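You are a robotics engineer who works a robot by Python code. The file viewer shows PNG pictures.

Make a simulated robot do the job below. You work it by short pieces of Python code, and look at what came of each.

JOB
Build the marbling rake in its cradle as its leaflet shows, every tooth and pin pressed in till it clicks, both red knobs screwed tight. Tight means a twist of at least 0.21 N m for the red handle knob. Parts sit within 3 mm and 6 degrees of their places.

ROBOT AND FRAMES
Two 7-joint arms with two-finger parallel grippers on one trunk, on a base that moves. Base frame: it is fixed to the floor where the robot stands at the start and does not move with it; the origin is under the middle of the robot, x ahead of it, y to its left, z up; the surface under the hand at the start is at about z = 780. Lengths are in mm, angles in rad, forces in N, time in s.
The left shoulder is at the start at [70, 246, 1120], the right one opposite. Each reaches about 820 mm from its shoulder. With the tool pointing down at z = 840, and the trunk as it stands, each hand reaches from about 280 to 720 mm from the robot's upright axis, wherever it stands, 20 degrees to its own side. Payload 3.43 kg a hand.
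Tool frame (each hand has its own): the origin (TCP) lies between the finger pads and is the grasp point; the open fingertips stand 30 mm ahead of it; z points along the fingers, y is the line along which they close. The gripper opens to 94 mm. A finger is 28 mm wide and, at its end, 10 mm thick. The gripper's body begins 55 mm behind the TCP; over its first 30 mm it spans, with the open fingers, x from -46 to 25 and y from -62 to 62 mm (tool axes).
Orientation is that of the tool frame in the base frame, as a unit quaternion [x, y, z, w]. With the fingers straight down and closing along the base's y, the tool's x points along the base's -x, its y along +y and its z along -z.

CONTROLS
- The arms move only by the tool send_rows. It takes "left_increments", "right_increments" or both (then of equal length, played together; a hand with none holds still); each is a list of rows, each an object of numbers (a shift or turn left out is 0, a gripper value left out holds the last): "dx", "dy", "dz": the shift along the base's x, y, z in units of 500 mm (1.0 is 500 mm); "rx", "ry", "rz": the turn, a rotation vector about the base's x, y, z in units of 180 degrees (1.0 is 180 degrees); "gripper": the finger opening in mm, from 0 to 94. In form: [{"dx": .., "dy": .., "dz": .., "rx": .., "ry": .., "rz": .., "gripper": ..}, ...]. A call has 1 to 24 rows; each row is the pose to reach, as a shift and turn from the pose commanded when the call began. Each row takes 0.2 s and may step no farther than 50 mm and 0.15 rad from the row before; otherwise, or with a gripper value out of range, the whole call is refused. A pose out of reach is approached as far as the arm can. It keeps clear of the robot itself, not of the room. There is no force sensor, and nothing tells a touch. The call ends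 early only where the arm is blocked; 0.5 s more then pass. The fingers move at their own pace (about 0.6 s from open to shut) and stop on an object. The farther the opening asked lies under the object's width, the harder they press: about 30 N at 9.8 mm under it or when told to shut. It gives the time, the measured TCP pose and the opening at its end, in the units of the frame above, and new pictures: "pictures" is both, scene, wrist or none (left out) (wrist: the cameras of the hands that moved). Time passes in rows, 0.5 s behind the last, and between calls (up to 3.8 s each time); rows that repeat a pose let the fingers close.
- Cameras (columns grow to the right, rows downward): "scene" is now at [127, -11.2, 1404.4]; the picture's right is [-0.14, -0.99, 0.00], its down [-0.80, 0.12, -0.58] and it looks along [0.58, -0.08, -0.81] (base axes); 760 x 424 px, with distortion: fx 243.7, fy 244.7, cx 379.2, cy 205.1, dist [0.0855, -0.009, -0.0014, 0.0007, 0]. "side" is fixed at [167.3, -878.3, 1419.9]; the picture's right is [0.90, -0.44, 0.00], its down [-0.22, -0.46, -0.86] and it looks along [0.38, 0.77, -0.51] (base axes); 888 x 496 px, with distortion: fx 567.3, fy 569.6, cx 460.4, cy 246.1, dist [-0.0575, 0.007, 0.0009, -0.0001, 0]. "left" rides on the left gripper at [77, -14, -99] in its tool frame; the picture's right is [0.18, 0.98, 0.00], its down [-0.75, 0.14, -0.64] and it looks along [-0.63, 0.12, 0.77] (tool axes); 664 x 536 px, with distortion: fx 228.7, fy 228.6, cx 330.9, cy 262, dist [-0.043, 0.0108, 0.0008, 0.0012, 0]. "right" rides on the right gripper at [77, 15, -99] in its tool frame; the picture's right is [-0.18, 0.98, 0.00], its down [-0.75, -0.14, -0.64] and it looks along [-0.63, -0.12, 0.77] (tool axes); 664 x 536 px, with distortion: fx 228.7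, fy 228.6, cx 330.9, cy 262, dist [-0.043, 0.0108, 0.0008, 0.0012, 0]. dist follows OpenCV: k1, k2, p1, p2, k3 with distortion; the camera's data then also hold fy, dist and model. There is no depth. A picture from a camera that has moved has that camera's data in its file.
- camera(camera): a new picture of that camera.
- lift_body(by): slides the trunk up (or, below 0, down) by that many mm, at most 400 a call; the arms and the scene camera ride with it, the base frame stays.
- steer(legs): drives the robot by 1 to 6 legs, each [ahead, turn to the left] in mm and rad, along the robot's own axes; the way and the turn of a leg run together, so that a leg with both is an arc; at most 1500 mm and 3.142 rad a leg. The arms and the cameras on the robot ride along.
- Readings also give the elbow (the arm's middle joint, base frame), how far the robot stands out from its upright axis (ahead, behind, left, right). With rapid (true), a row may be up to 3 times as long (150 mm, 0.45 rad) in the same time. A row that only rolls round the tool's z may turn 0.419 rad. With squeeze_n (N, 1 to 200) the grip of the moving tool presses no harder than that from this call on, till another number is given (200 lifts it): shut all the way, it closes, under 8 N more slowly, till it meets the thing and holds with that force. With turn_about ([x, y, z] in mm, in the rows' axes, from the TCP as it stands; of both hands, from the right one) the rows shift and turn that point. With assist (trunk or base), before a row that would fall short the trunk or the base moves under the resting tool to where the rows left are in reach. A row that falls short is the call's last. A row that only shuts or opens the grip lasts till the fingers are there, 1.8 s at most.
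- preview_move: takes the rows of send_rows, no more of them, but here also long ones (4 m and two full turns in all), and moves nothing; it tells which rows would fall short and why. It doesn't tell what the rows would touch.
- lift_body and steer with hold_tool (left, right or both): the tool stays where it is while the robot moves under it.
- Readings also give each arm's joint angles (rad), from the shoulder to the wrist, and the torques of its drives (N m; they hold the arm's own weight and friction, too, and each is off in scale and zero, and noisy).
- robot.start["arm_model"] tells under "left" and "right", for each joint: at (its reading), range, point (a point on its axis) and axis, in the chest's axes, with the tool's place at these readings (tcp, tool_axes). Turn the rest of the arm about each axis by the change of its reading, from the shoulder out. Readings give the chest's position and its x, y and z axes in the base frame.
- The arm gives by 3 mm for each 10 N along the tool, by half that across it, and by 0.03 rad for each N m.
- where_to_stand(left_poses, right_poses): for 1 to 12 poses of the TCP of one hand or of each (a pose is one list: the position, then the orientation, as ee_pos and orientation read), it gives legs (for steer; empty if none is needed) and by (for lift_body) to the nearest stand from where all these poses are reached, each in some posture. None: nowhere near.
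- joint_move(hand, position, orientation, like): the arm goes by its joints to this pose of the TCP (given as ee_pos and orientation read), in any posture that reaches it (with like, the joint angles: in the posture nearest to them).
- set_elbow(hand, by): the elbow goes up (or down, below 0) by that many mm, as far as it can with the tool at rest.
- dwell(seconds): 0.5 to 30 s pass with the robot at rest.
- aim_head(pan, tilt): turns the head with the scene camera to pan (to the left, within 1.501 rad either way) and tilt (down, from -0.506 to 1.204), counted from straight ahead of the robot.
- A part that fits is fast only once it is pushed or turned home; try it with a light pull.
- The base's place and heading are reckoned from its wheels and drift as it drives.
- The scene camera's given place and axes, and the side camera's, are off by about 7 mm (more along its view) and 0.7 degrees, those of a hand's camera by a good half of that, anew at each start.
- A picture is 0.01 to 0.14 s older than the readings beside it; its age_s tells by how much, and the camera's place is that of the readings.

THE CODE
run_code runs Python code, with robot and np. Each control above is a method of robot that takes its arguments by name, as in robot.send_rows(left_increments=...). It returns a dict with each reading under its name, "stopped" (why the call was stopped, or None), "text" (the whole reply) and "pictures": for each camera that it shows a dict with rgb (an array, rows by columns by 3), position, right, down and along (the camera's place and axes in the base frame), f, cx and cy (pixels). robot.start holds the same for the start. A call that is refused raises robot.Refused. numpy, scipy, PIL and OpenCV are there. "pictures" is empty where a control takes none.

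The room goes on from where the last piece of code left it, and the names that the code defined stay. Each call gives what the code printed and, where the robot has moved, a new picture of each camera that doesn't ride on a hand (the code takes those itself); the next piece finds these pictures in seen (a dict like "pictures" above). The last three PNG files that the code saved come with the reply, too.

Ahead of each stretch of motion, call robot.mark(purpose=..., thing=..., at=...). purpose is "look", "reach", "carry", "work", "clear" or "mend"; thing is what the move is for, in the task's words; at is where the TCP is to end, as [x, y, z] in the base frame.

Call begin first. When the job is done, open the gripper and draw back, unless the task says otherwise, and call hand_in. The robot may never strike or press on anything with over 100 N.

Request:
begin()

```text
The code runs in /workdir/runs/start0.
t: 0.0
left_ee_pos: [552.8, 198.5, 1184.1]
left_orientation: [0.0, 1.0, 0.0, 0.001]
left_gripper_width: 94.3
left_joint angles: [2.646, 0.199, 0.422, 1.213, 0.227, -1.857, 0.902]
left_joint torques: [13.79, 1.81, 4.37, -8.1, -0.02, 0.01, 0.38]
left_elbow: [230.0, 290.8, 1357.6]
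right_ee_pos: [376.4, -197.8, 1135.7]
right_orientation: [-0.001, 1.0, 0.0, 0.001]
right_gripper_width: 93.8
right_joint angles: [2.882, 0.812, 0.771, 2.07, -0.171, -1.838, 1.456]
right_joint torques: [8.0, -4.16, 5.3, -3.69, 0.09, -0.04, 0.08]
right_elbow: [144.0, -441.4, 1323.4]
trunk travel left (down, up): [-700.0, 140.0]
robot x, y, heading: [5.0, 2.8, -0.002]
stands out: [613.0, 272.0, 361.0, 520.0]
chest position: [1.0, 0.8, 1121.0]
chest axes: [[1.0, 0.0, -0.0001], [0.0, 1.0, 0.0], [0.0001, 0.0, 1.0]]
head pan, tilt: [-0.145, 0.948]
at 0 s; pictures: scene, side
```

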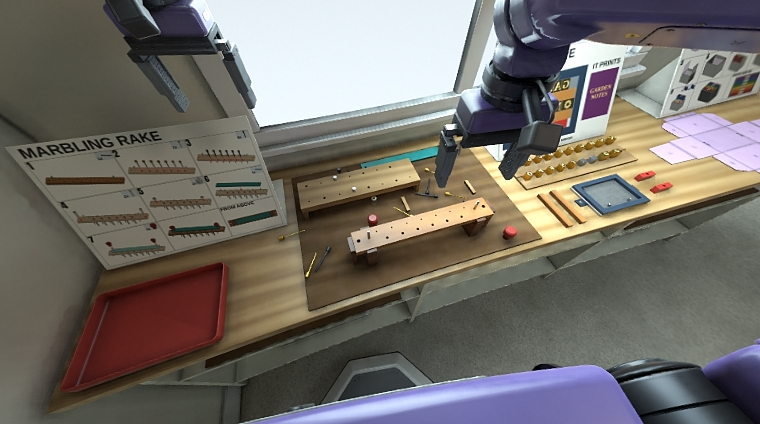

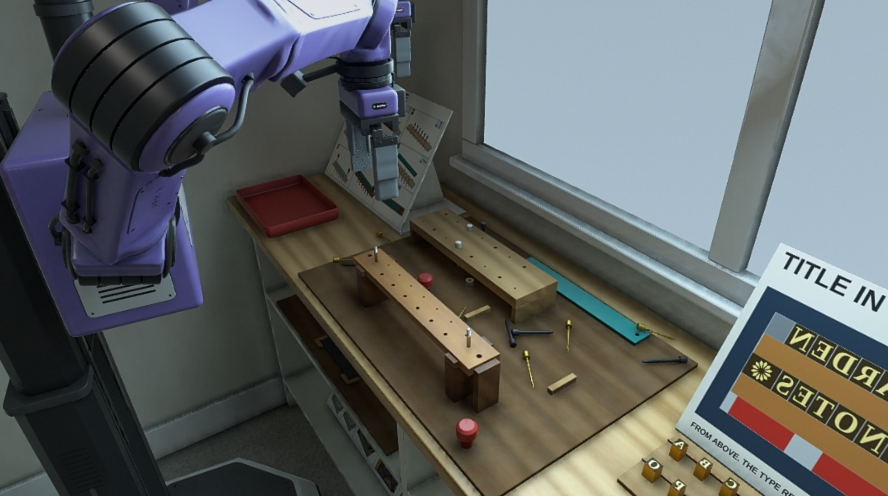

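```python
from PIL import Image
import cv2, json
print(robot.start.keys())
print(robot.start['arm_model'])
P={}
for c in ['scene','side','left','right']:
    r=robot.camera(camera=c)
    p=r['pictures'][c]
    P[c]=p
    print(c,{k:v for k,v in p.items() if k!='rgb'})
    Image.fromarray(p['rgb']).save(f'{c}0.png')
def crop(p,box,s,name):
    im=Image.fromarray(p['rgb'] if isinstance(p,dict) else p).crop(box)
    im=im.resize((int(im.width*s),int(im.height*s)),Image.LANCZOS); im.save(name)
crop(P['scene'],(0,105,300,280),5,'a.png')
Image.fromarray(P['left']['rgb']).resize((1328,1072),Image.LANCZOS).save('l.png')
Image.fromarray(P['right']['rgb']).resize((1328,1072),Image.LANCZOS).save('r.png')
```

```text
dict_keys(['stopped', 'text', 't', 'left_ee_pos', 'left_orientation', 'left_gripper_width', 'left_joint angles', 'left_joint torques', 'left_elbow', 'right_ee_pos', 'right_orientation', 'right_gripper_width', 'right_joint angles', 'right_joint torques', 'right_elbow', 'trunk travel left (down, up)', 'robot x, y, heading', 'stands out', 'chest position', 'chest axes', 'head pan, tilt', 'pictures', 'arm_model'])
{'left': {'at': [2.64557, 0.19844, 0.42254, 1.2137, 0.22742, -1.85633, 0.90199], 'range': [[-1.15192, 2.96706], [-0.40143, 2.56563], [-2.56563, 2.56563], [0.03491, 2.51327], [-2.86234, 2.86234], [-2.86234, 2.86234], [-3.00197, 3.00197]], 'point': [[69.9, 177.1, 0.1], [69.9, 246.3, 0.1], [110.4, 263.5, 75.0], [229.9, 291.5, 239.0], [335.9, 268.2, 262.6], [552.1, 198.2, 253.8], [552.1, 198.3, 198.8]], 'axis': [[0.0, -1.0, 0.0], [-0.8795, 0.0, 0.4759], [-0.4665, -0.1972, -0.8622], [0.275, 0.8941, -0.3534], [-0.9507, 0.3077, 0.0385], [-0.6796, -0.5369, 0.4999], [-0.0004, 0.0, 1.0]], 'slides': [False, False, False, False, False, False, False], 'tcp': [552.2, 198.3, 63.8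], 'tool_axes': [[-1.0, 0.0, -0.0004], [0.0, 1.0, 0.0], [0.0004, 0.0, -1.0]]}, 'right': {'at': [2.88206, 0.8121, 0.77056, 2.06979, -0.17191, -1.83748, 1.45613], 'range': [[-1.15192, 2.96706], [-0.40143, 2.56563], [-2.56563, 2.56563], [0.03491, 2.51327], [-2.86234, 2.86234], [-2.86234, 2.86234], [-3.00197, 3.00197]], 'point': [[69.9, -177.0, 0.1], [69.9, -246.2, 0.1], [85.2, -309.3, 57.8], [145.4, -442.2, 201.7], [230.0, -372.0, 217.9], [375.1, -197.3, 206.3], [375.2, -197.3, 151.3]], 'axis': [[0.0, -1.0, 0.0], [0.9665, 0.0, -0.2565], [0.1765, -0.7257, 0.6649], [-0.5397, 0.4936, 0.682], [0.6383, 0.7681, -0.0508], [0.861, -0.0973, -0.4991], [0.0013, 0.0012, -1.0]], 'slides': [False, False, False, False, False, False, False], 'tcp': [375.4, -197.1, 16.3], 'tool_axes': [[-1.0, -0.0014, -0.0013], [-0.0014, 1.0, 0.0012], [0.0013, 0.0012, -1.0]]}}
scene {'position': array([ 127. ,  -11.2, 1404.4]), 'right': array([-0.1437, -0.9896,  0.    ]), 'down': array([-0.8036,  0.1167, -0.5836]), 'along': array([ 0.5776, -0.0838, -0.812 ]), 'f': 243.7, 'cx': 379.2, 'cy': 205.1, 'fy': 244.7, 'dist': array([ 0.0855, -0.009 , -0.0014,  0.0007,  0.    ]), 'model': 'radial', 'age_s': 0.12}
side {'position': array([ 167.3, -878.3, 1419.9]), 'right': array([ 0.8983, -0.4394,  0.    ]), 'down': array([-0.2243, -0.4584, -0.86  ]), 'along': array([ 0.3779,  0.7725, -0.5103]), 'f': 567.3, 'cx': 460.4, 'cy': 246.1, 'fy': 569.6, 'dist': array([-0.0575,  0.007 ,  0.0009, -0.0001,  0.    ]), 'model': 'radial', 'age_s': 0.101}
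left {'position': array([ 475.7,  184.2, 1282.5]), 'right': array([-1.849e-01,  9.828e-01, -5.000e-04]), 'down': array([0.7529, 0.142 , 0.6426]), 'along': array([ 0.6316,  0.1184, -0.7662]), 'f': 228.7, 'cx': 330.9, 'cy': 262.0, 'fy': 228.6, 'dist': array([-0.043 ,  0.0108,  0.0008,  0.0012,  0.    ]), 'model': 'radial', 'age_s': 0.103}
right {'position': array([ 298.5, -181.8, 1235.4]), 'right': array([0.1829, 0.9832, 0.002 ]), 'down': array([ 0.7532, -0.1415,  0.6424]), 'along': array([ 0.6318, -0.1161, -0.7664]), 'f': 228.7, 'cx': 330.9, 'cy': 262.0, 'fy': 228.6, 'dist': array([-0.043 ,  0.0108,  0.0008,  0.0012,  0.    ]), 'model': 'radial', 'age_s': 0.11}
at 0 s; pictures: a.png, l.png, r.png
```

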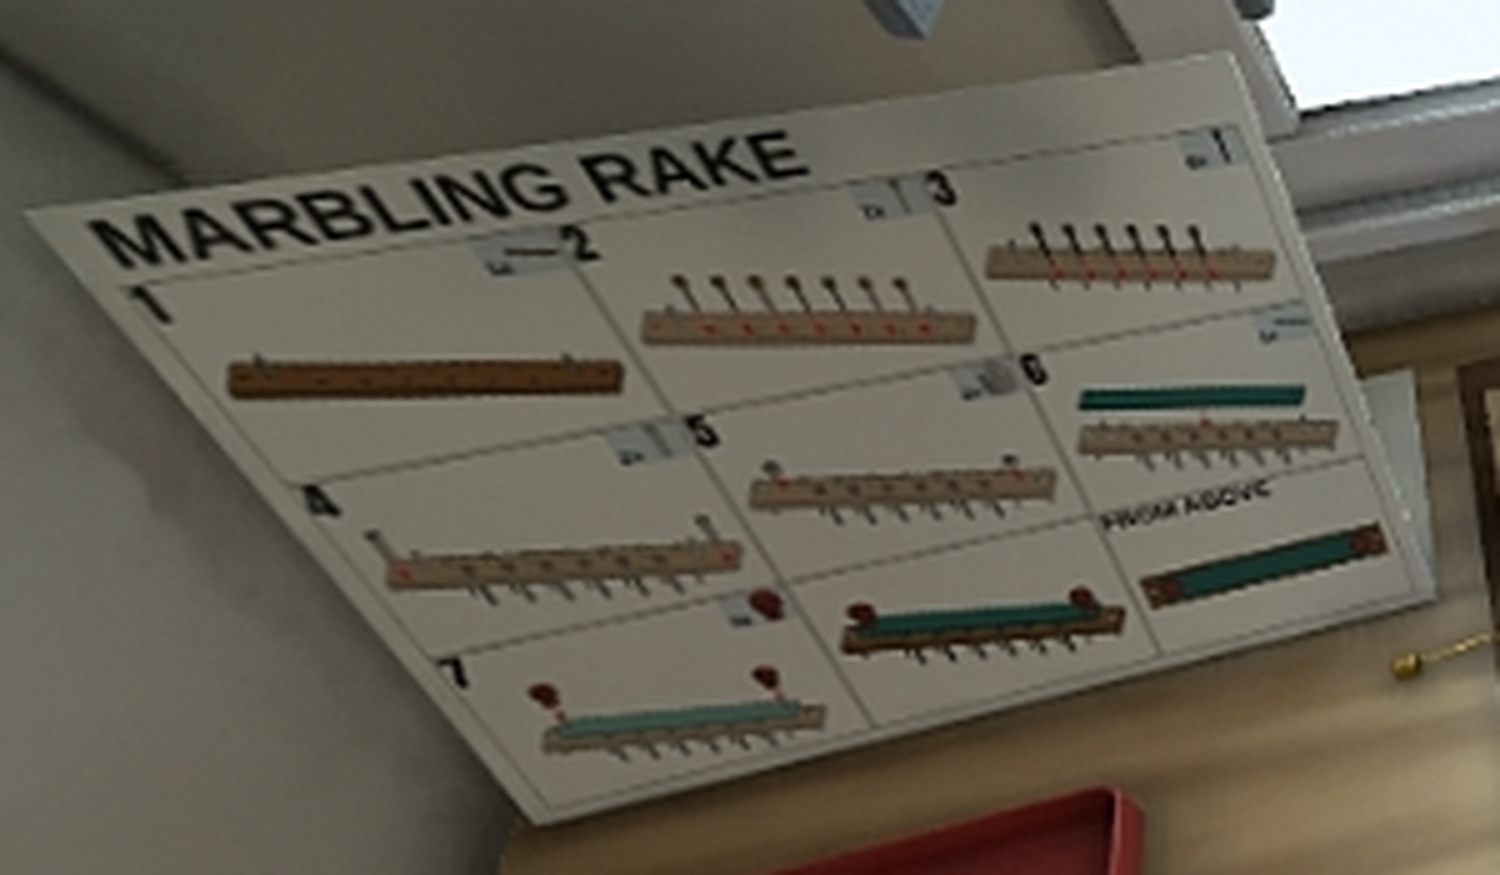

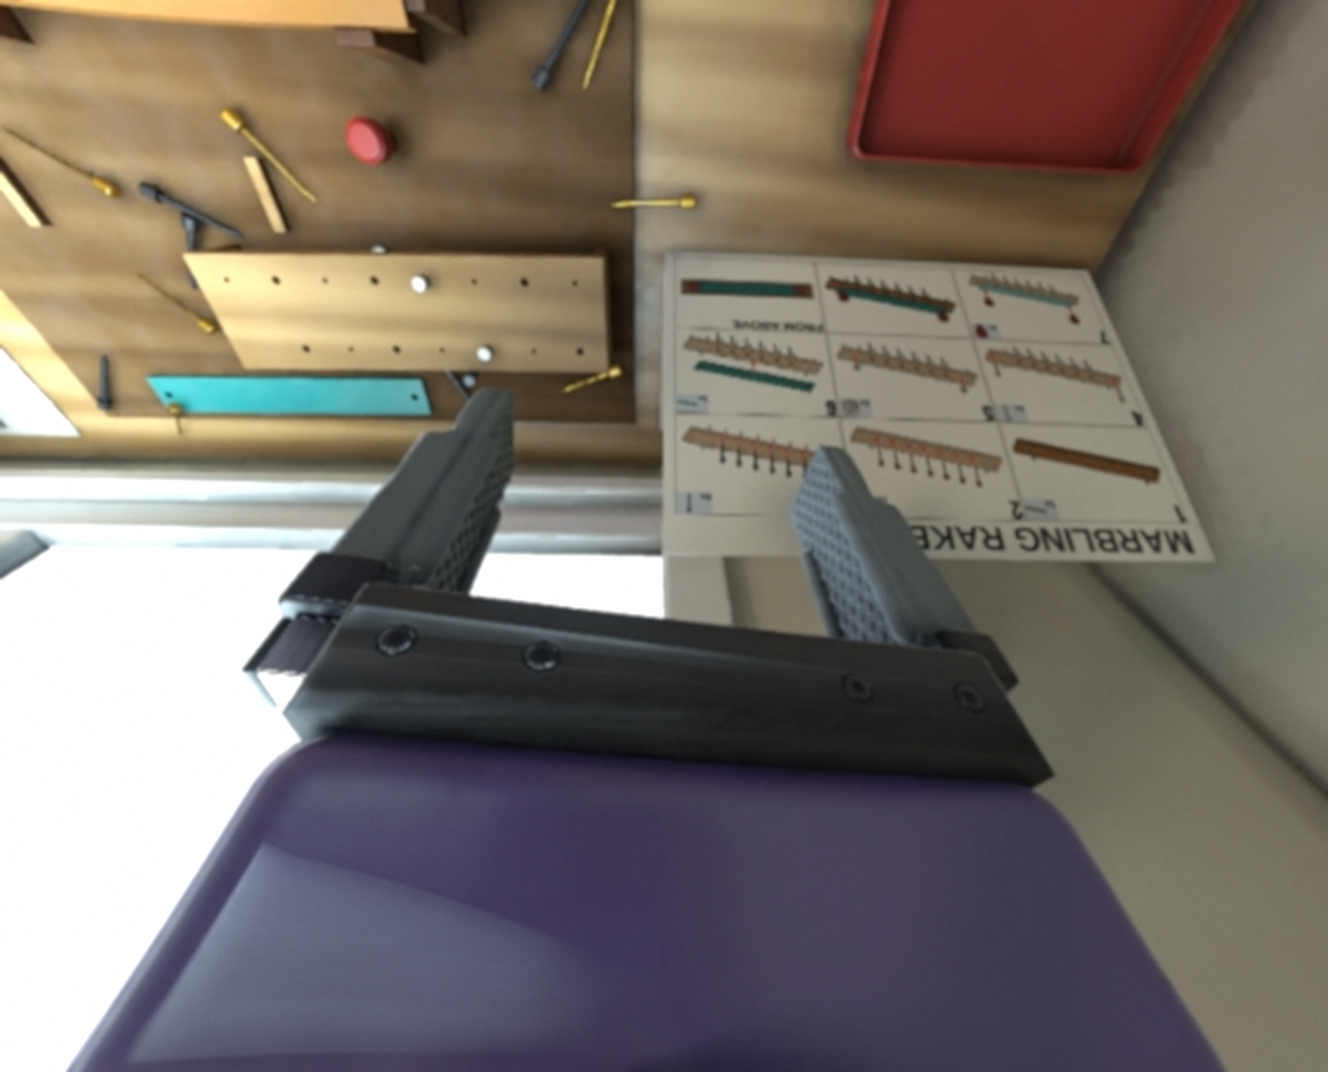

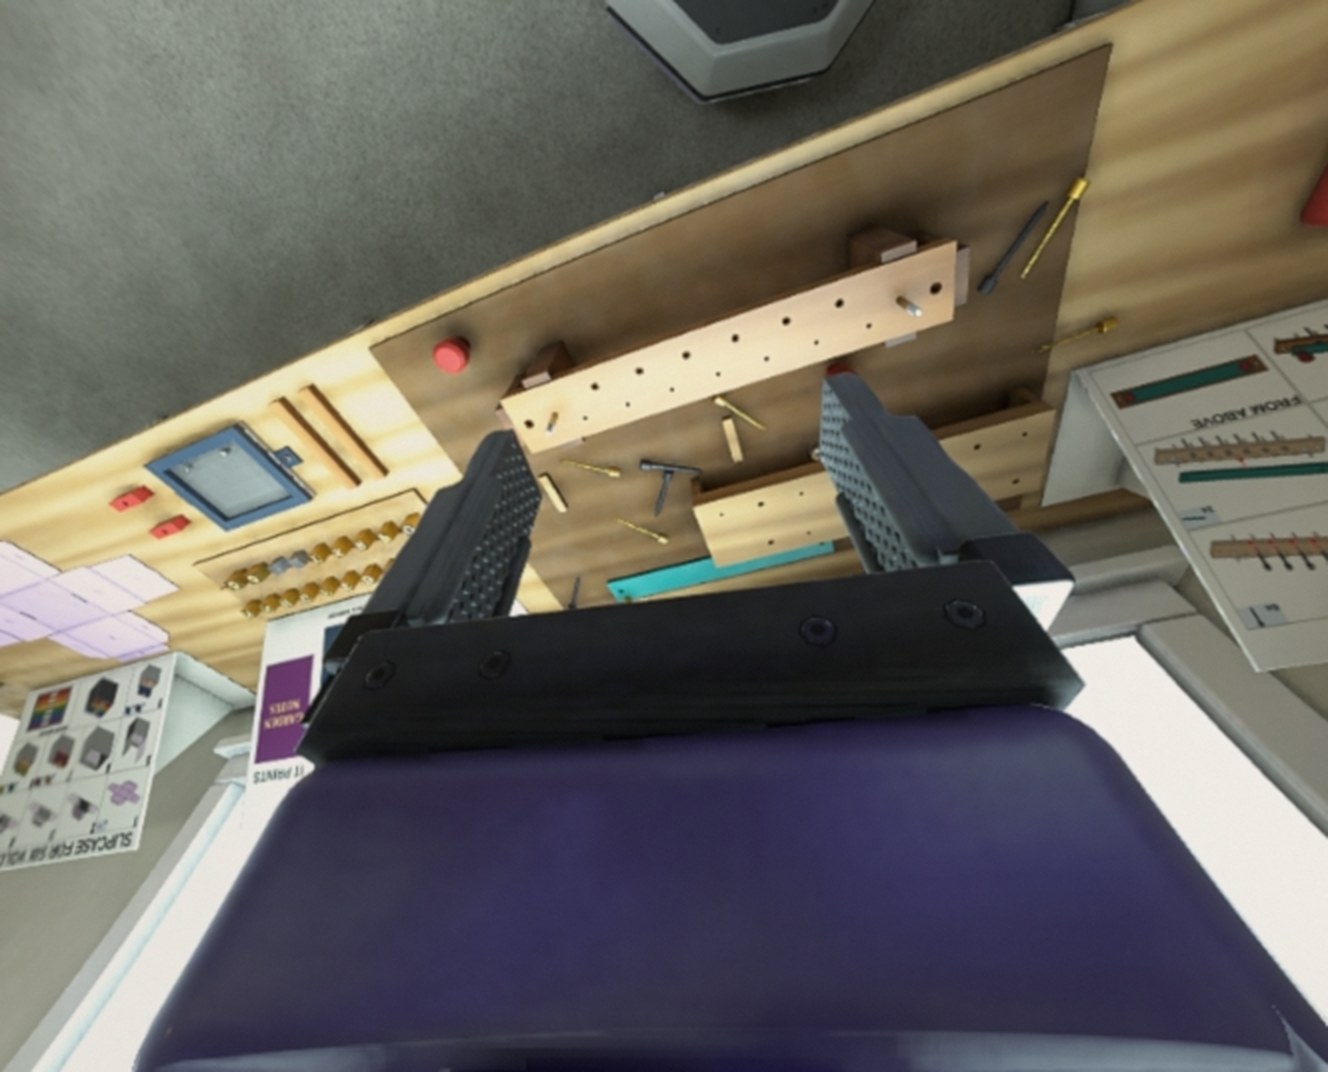

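```python
def avg(c,n=6):
    ims=[];p=None
    for i in range(n):
        p=robot.camera(camera=c)['pictures'][c]; ims.append(p['rgb'].astype(float))
    q=dict(p); q['rgb']=np.clip(np.mean(ims,0),0,255).astype(np.uint8); 
    return q
for c in ['scene','side','left','right']:
    P[c]=avg(c)
im=Image.fromarray(P['left']['rgb']).crop((325,120,615,290)).rotate(180); im.resize((im.width*6,im.height*6),Image.BICUBIC).save('a.png')
crop(P['scene'],(270,130,550,320),6,'b.png')
crop(P['side'],(290,190,710,496),4,'c.png')
```

```text
at 0 s; pictures: a.png, b.png, c.png
```

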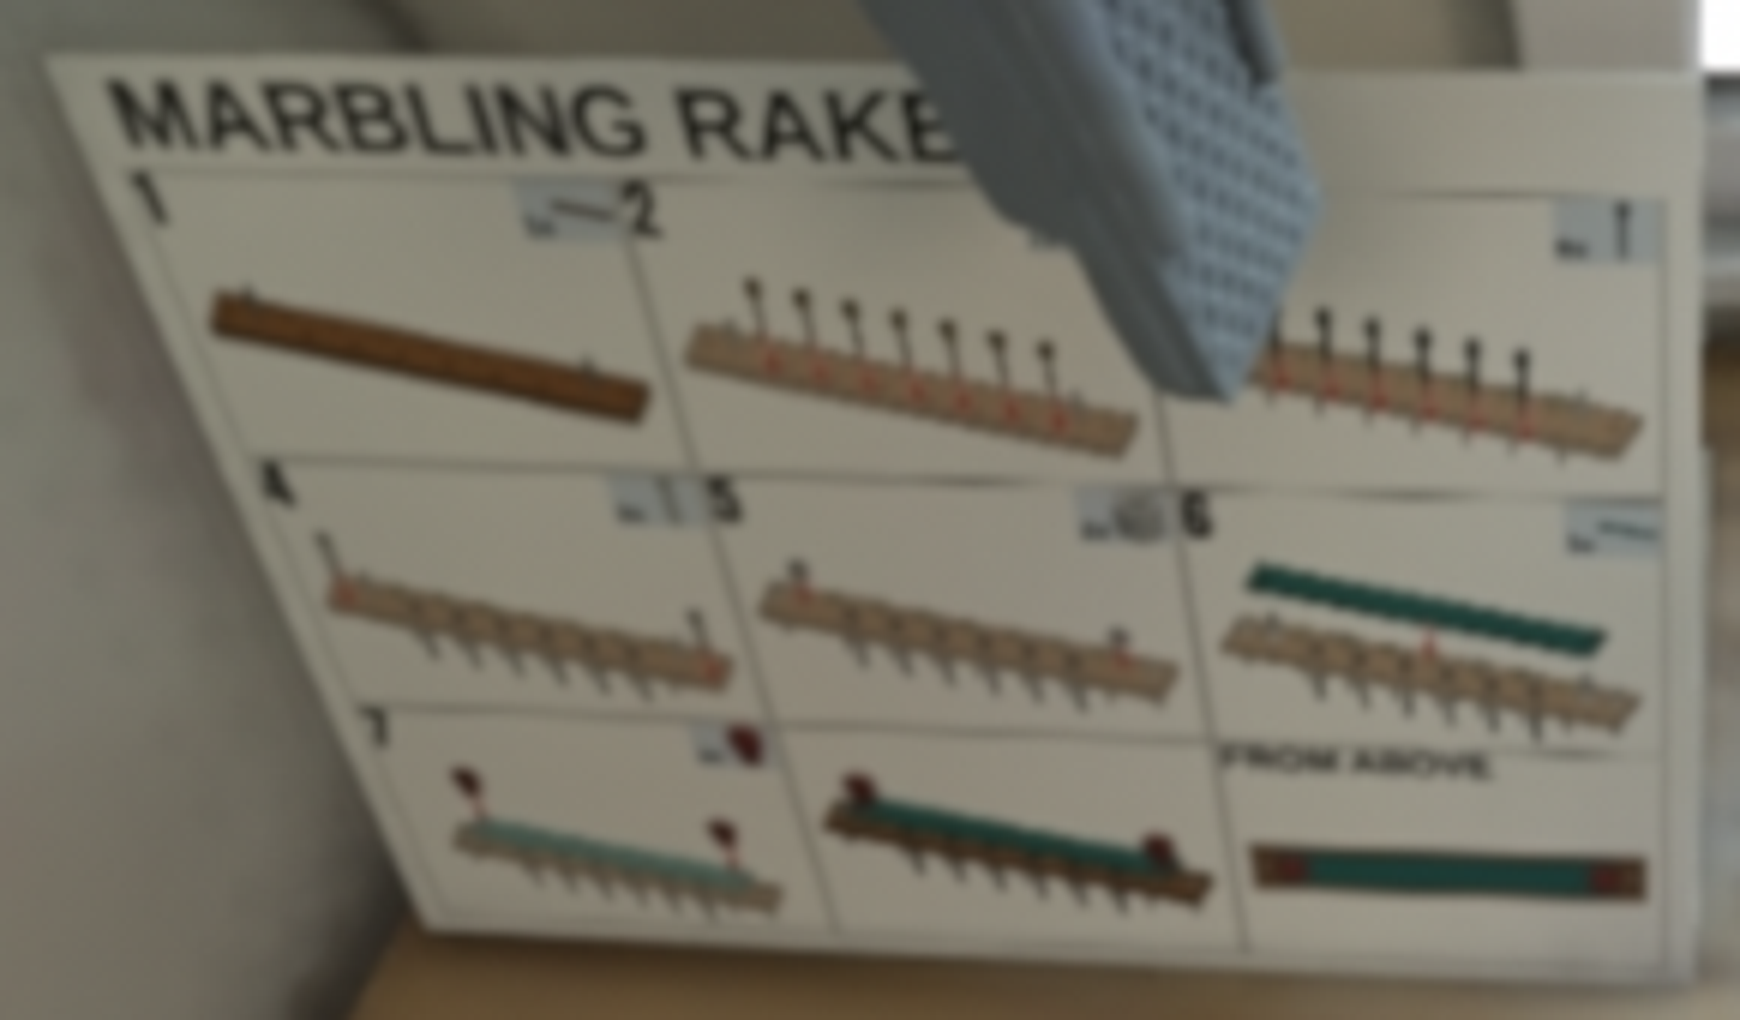

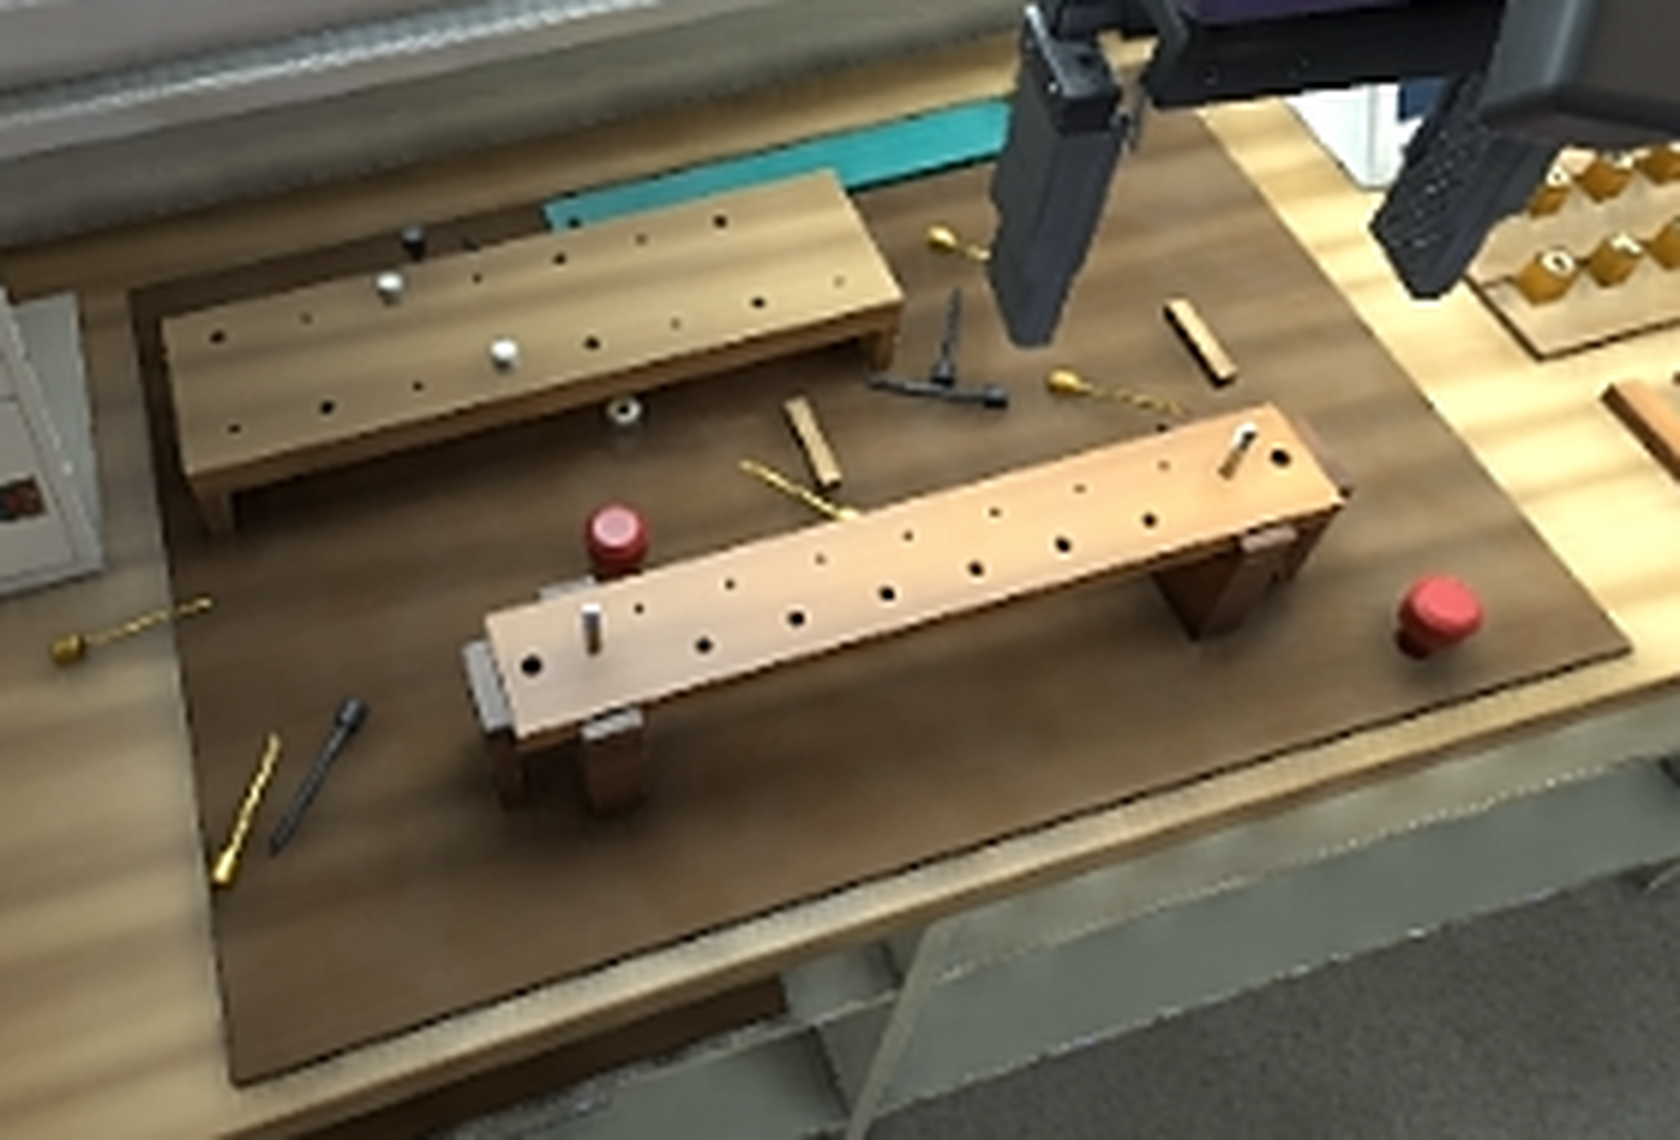

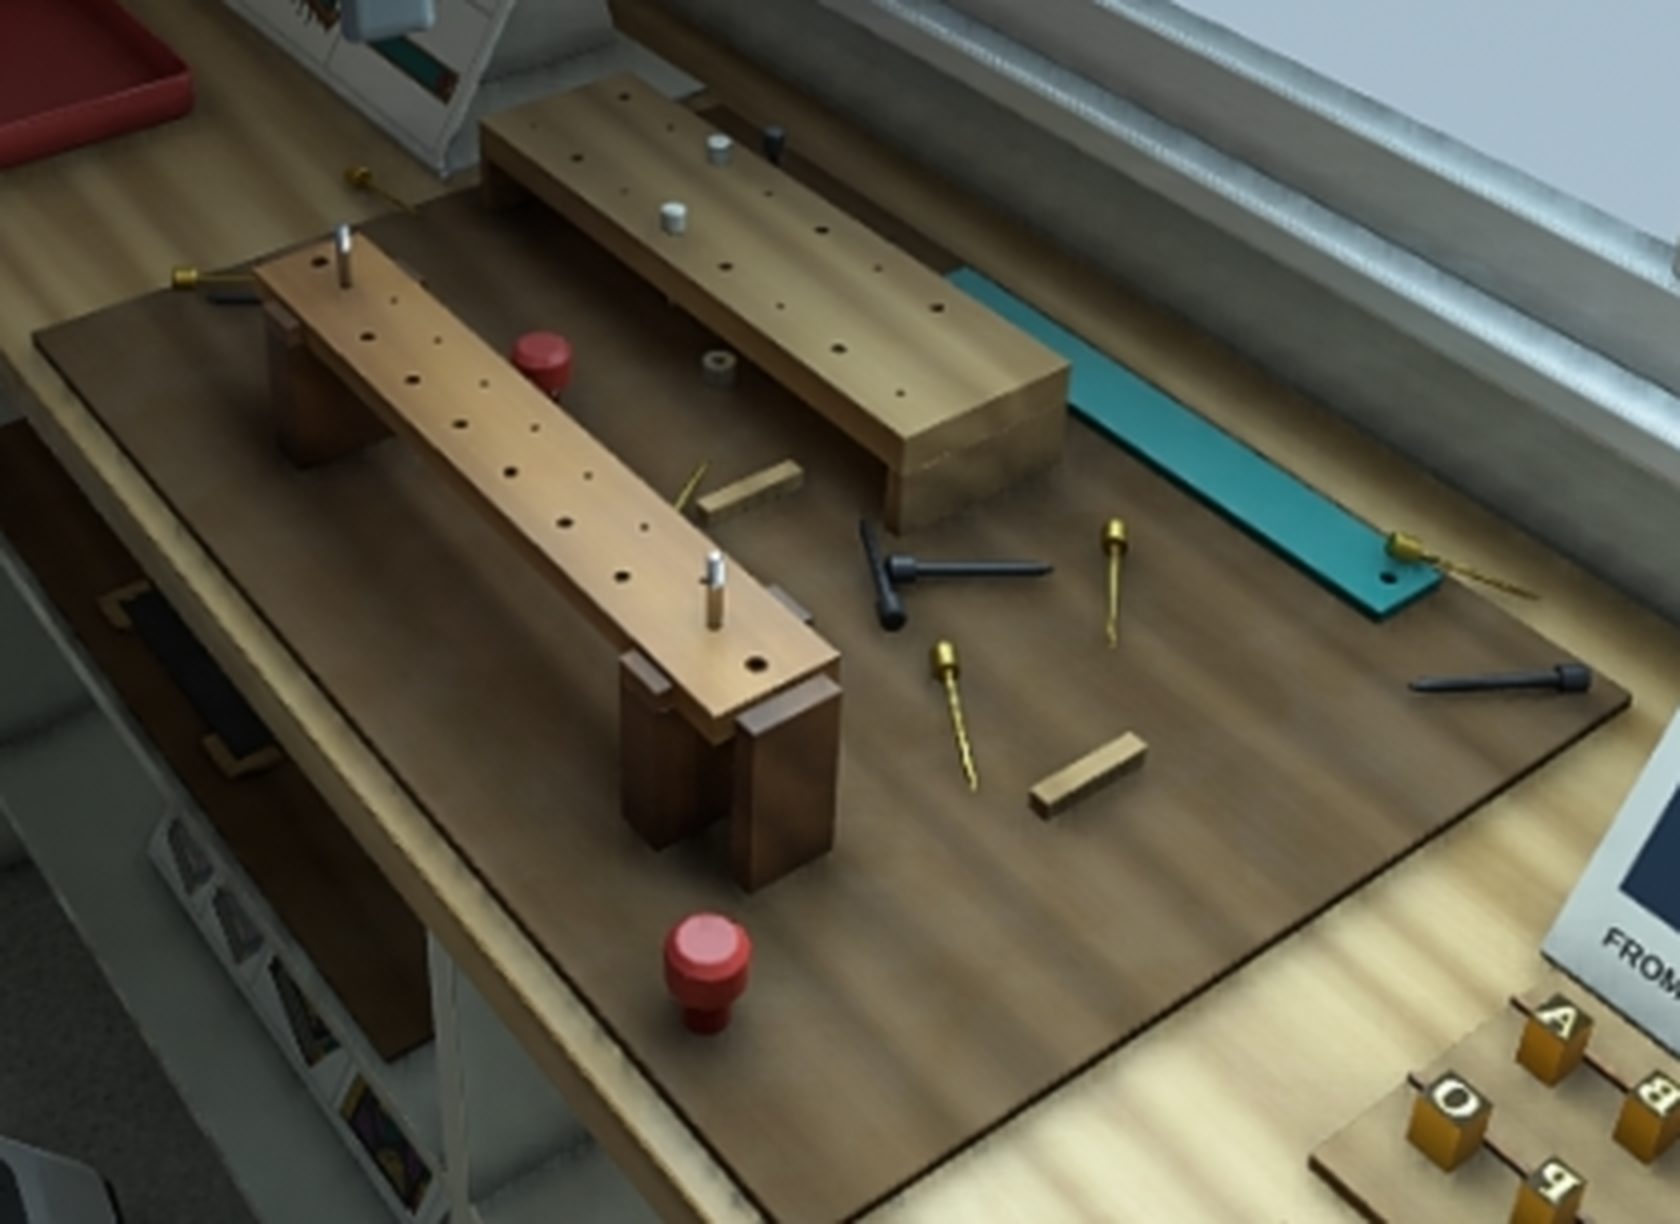

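```python
from scipy.spatial.transform import Rotation as Rot
from scipy.optimize import least_squares
np.set_printoptions(precision=2,suppress=True,linewidth=160)
def camR(p):
    M=np.array([p['right'],p['down'],p['along']],float).T
    U,_,Vt=np.linalg.svd(M); return U@Vt
def camK(p): return np.array([[p['f'],0,p['cx']],[0,p['fy'],p['cy']],[0,0,1.]])
def proj(p,X):
    X=np.atleast_2d(np.array(X,float)); Y=(X-p['position'])@camR(p)
    x=Y[:,0]/Y[:,2]; y=Y[:,1]/Y[:,2]; k1,k2,p1,p2,k3=p['dist']; r2=x*x+y*y
    d=1+k1*r2+k2*r2**2+k3*r2**3
    xd=x*d+2*p1*x*y+p2*(r2+2*x*x); yd=y*d+p1*(r2+2*y*y)+2*p2*x*y
    return np.c_[p['f']*xd+p['cx'],p['fy']*yd+p['cy']]
def ray(p,uv):
    uv=np.array(uv,float).reshape(-1,1,2)
    n=cv2.undistortPointsIter(uv,camK(p),np.array(p['dist'],float),None,None,(cv2.TERM_CRITERIA_COUNT|cv2.TERM_CRITERIA_EPS,100,1e-10)).reshape(-1,2)
    d=np.c_[n,np.ones(len(n))]@camR(p).T
    return d/np.linalg.norm(d,axis=1,keepdims=True)
def onz(p,uv,z):
    d=ray(p,uv); t=(z-p['position'][2])/d[:,2]; return (p['position']+d*t[:,None]).squeeze()
def tri(obs):
    A=np.zeros((3,3));b=np.zeros(3)
    for p,uv in obs:
        d=ray(p,uv)[0]; M=np.eye(3)-np.outer(d,d); A+=M; b+=M@p['position']
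    X=np.linalg.solve(A,b)
    return X,[ (proj(p,X)[0]-uv).round(1).tolist() for p,uv in obs]
from PIL import ImageDraw
def zoom(p,box,s,name,pts=None,grid=10,gamma=1.0):
    a=p['rgb'] if isinstance(p,dict) else p
    if gamma!=1: a=(255*(a/255.)**gamma).astype(np.uint8)
    im=Image.fromarray(a).crop(box); im=im.resize((int(im.width*s),int(im.height*s)),Image.BICUBIC)
    d=ImageDraw.Draw(im)
    if grid:
        for u in range((box[0]//grid+1)*grid,box[2],grid):
            x=(u-box[0]+.5)*s; d.line([x,0,x,8],fill='yellow'); d.text((x+2,8),str(u),fill='yellow')
        for v in range((box[1]//grid+1)*grid,box[3],grid):
            y=(v-box[1]+.5)*s; d.line([0,y,8,y],fill='yellow'); d.text((10,y-5),str(v),fill='yellow')
    if pts is not None:
        for u,v in np.atleast_2d(pts):
            x=(u-box[0]+.5)*s;y=(v-box[1]+.5)*s
            d.line([x-5,y,x+5,y],fill='magenta'); d.line([x,y-5,x,y+5],fill='magenta')
    if name: im.save(name)
    return im
zoom(P['left'],(0,0,360,230),5,'a.png',gamma=.8)
zoom(P['right'],(200,70,570,320),5,'b.png',gamma=.8)
zoom(P['left'],(170,150,330,220),11,'c.png',gamma=.7)
```

```text
at 0 s; pictures: a.png, b.png, c.png
```

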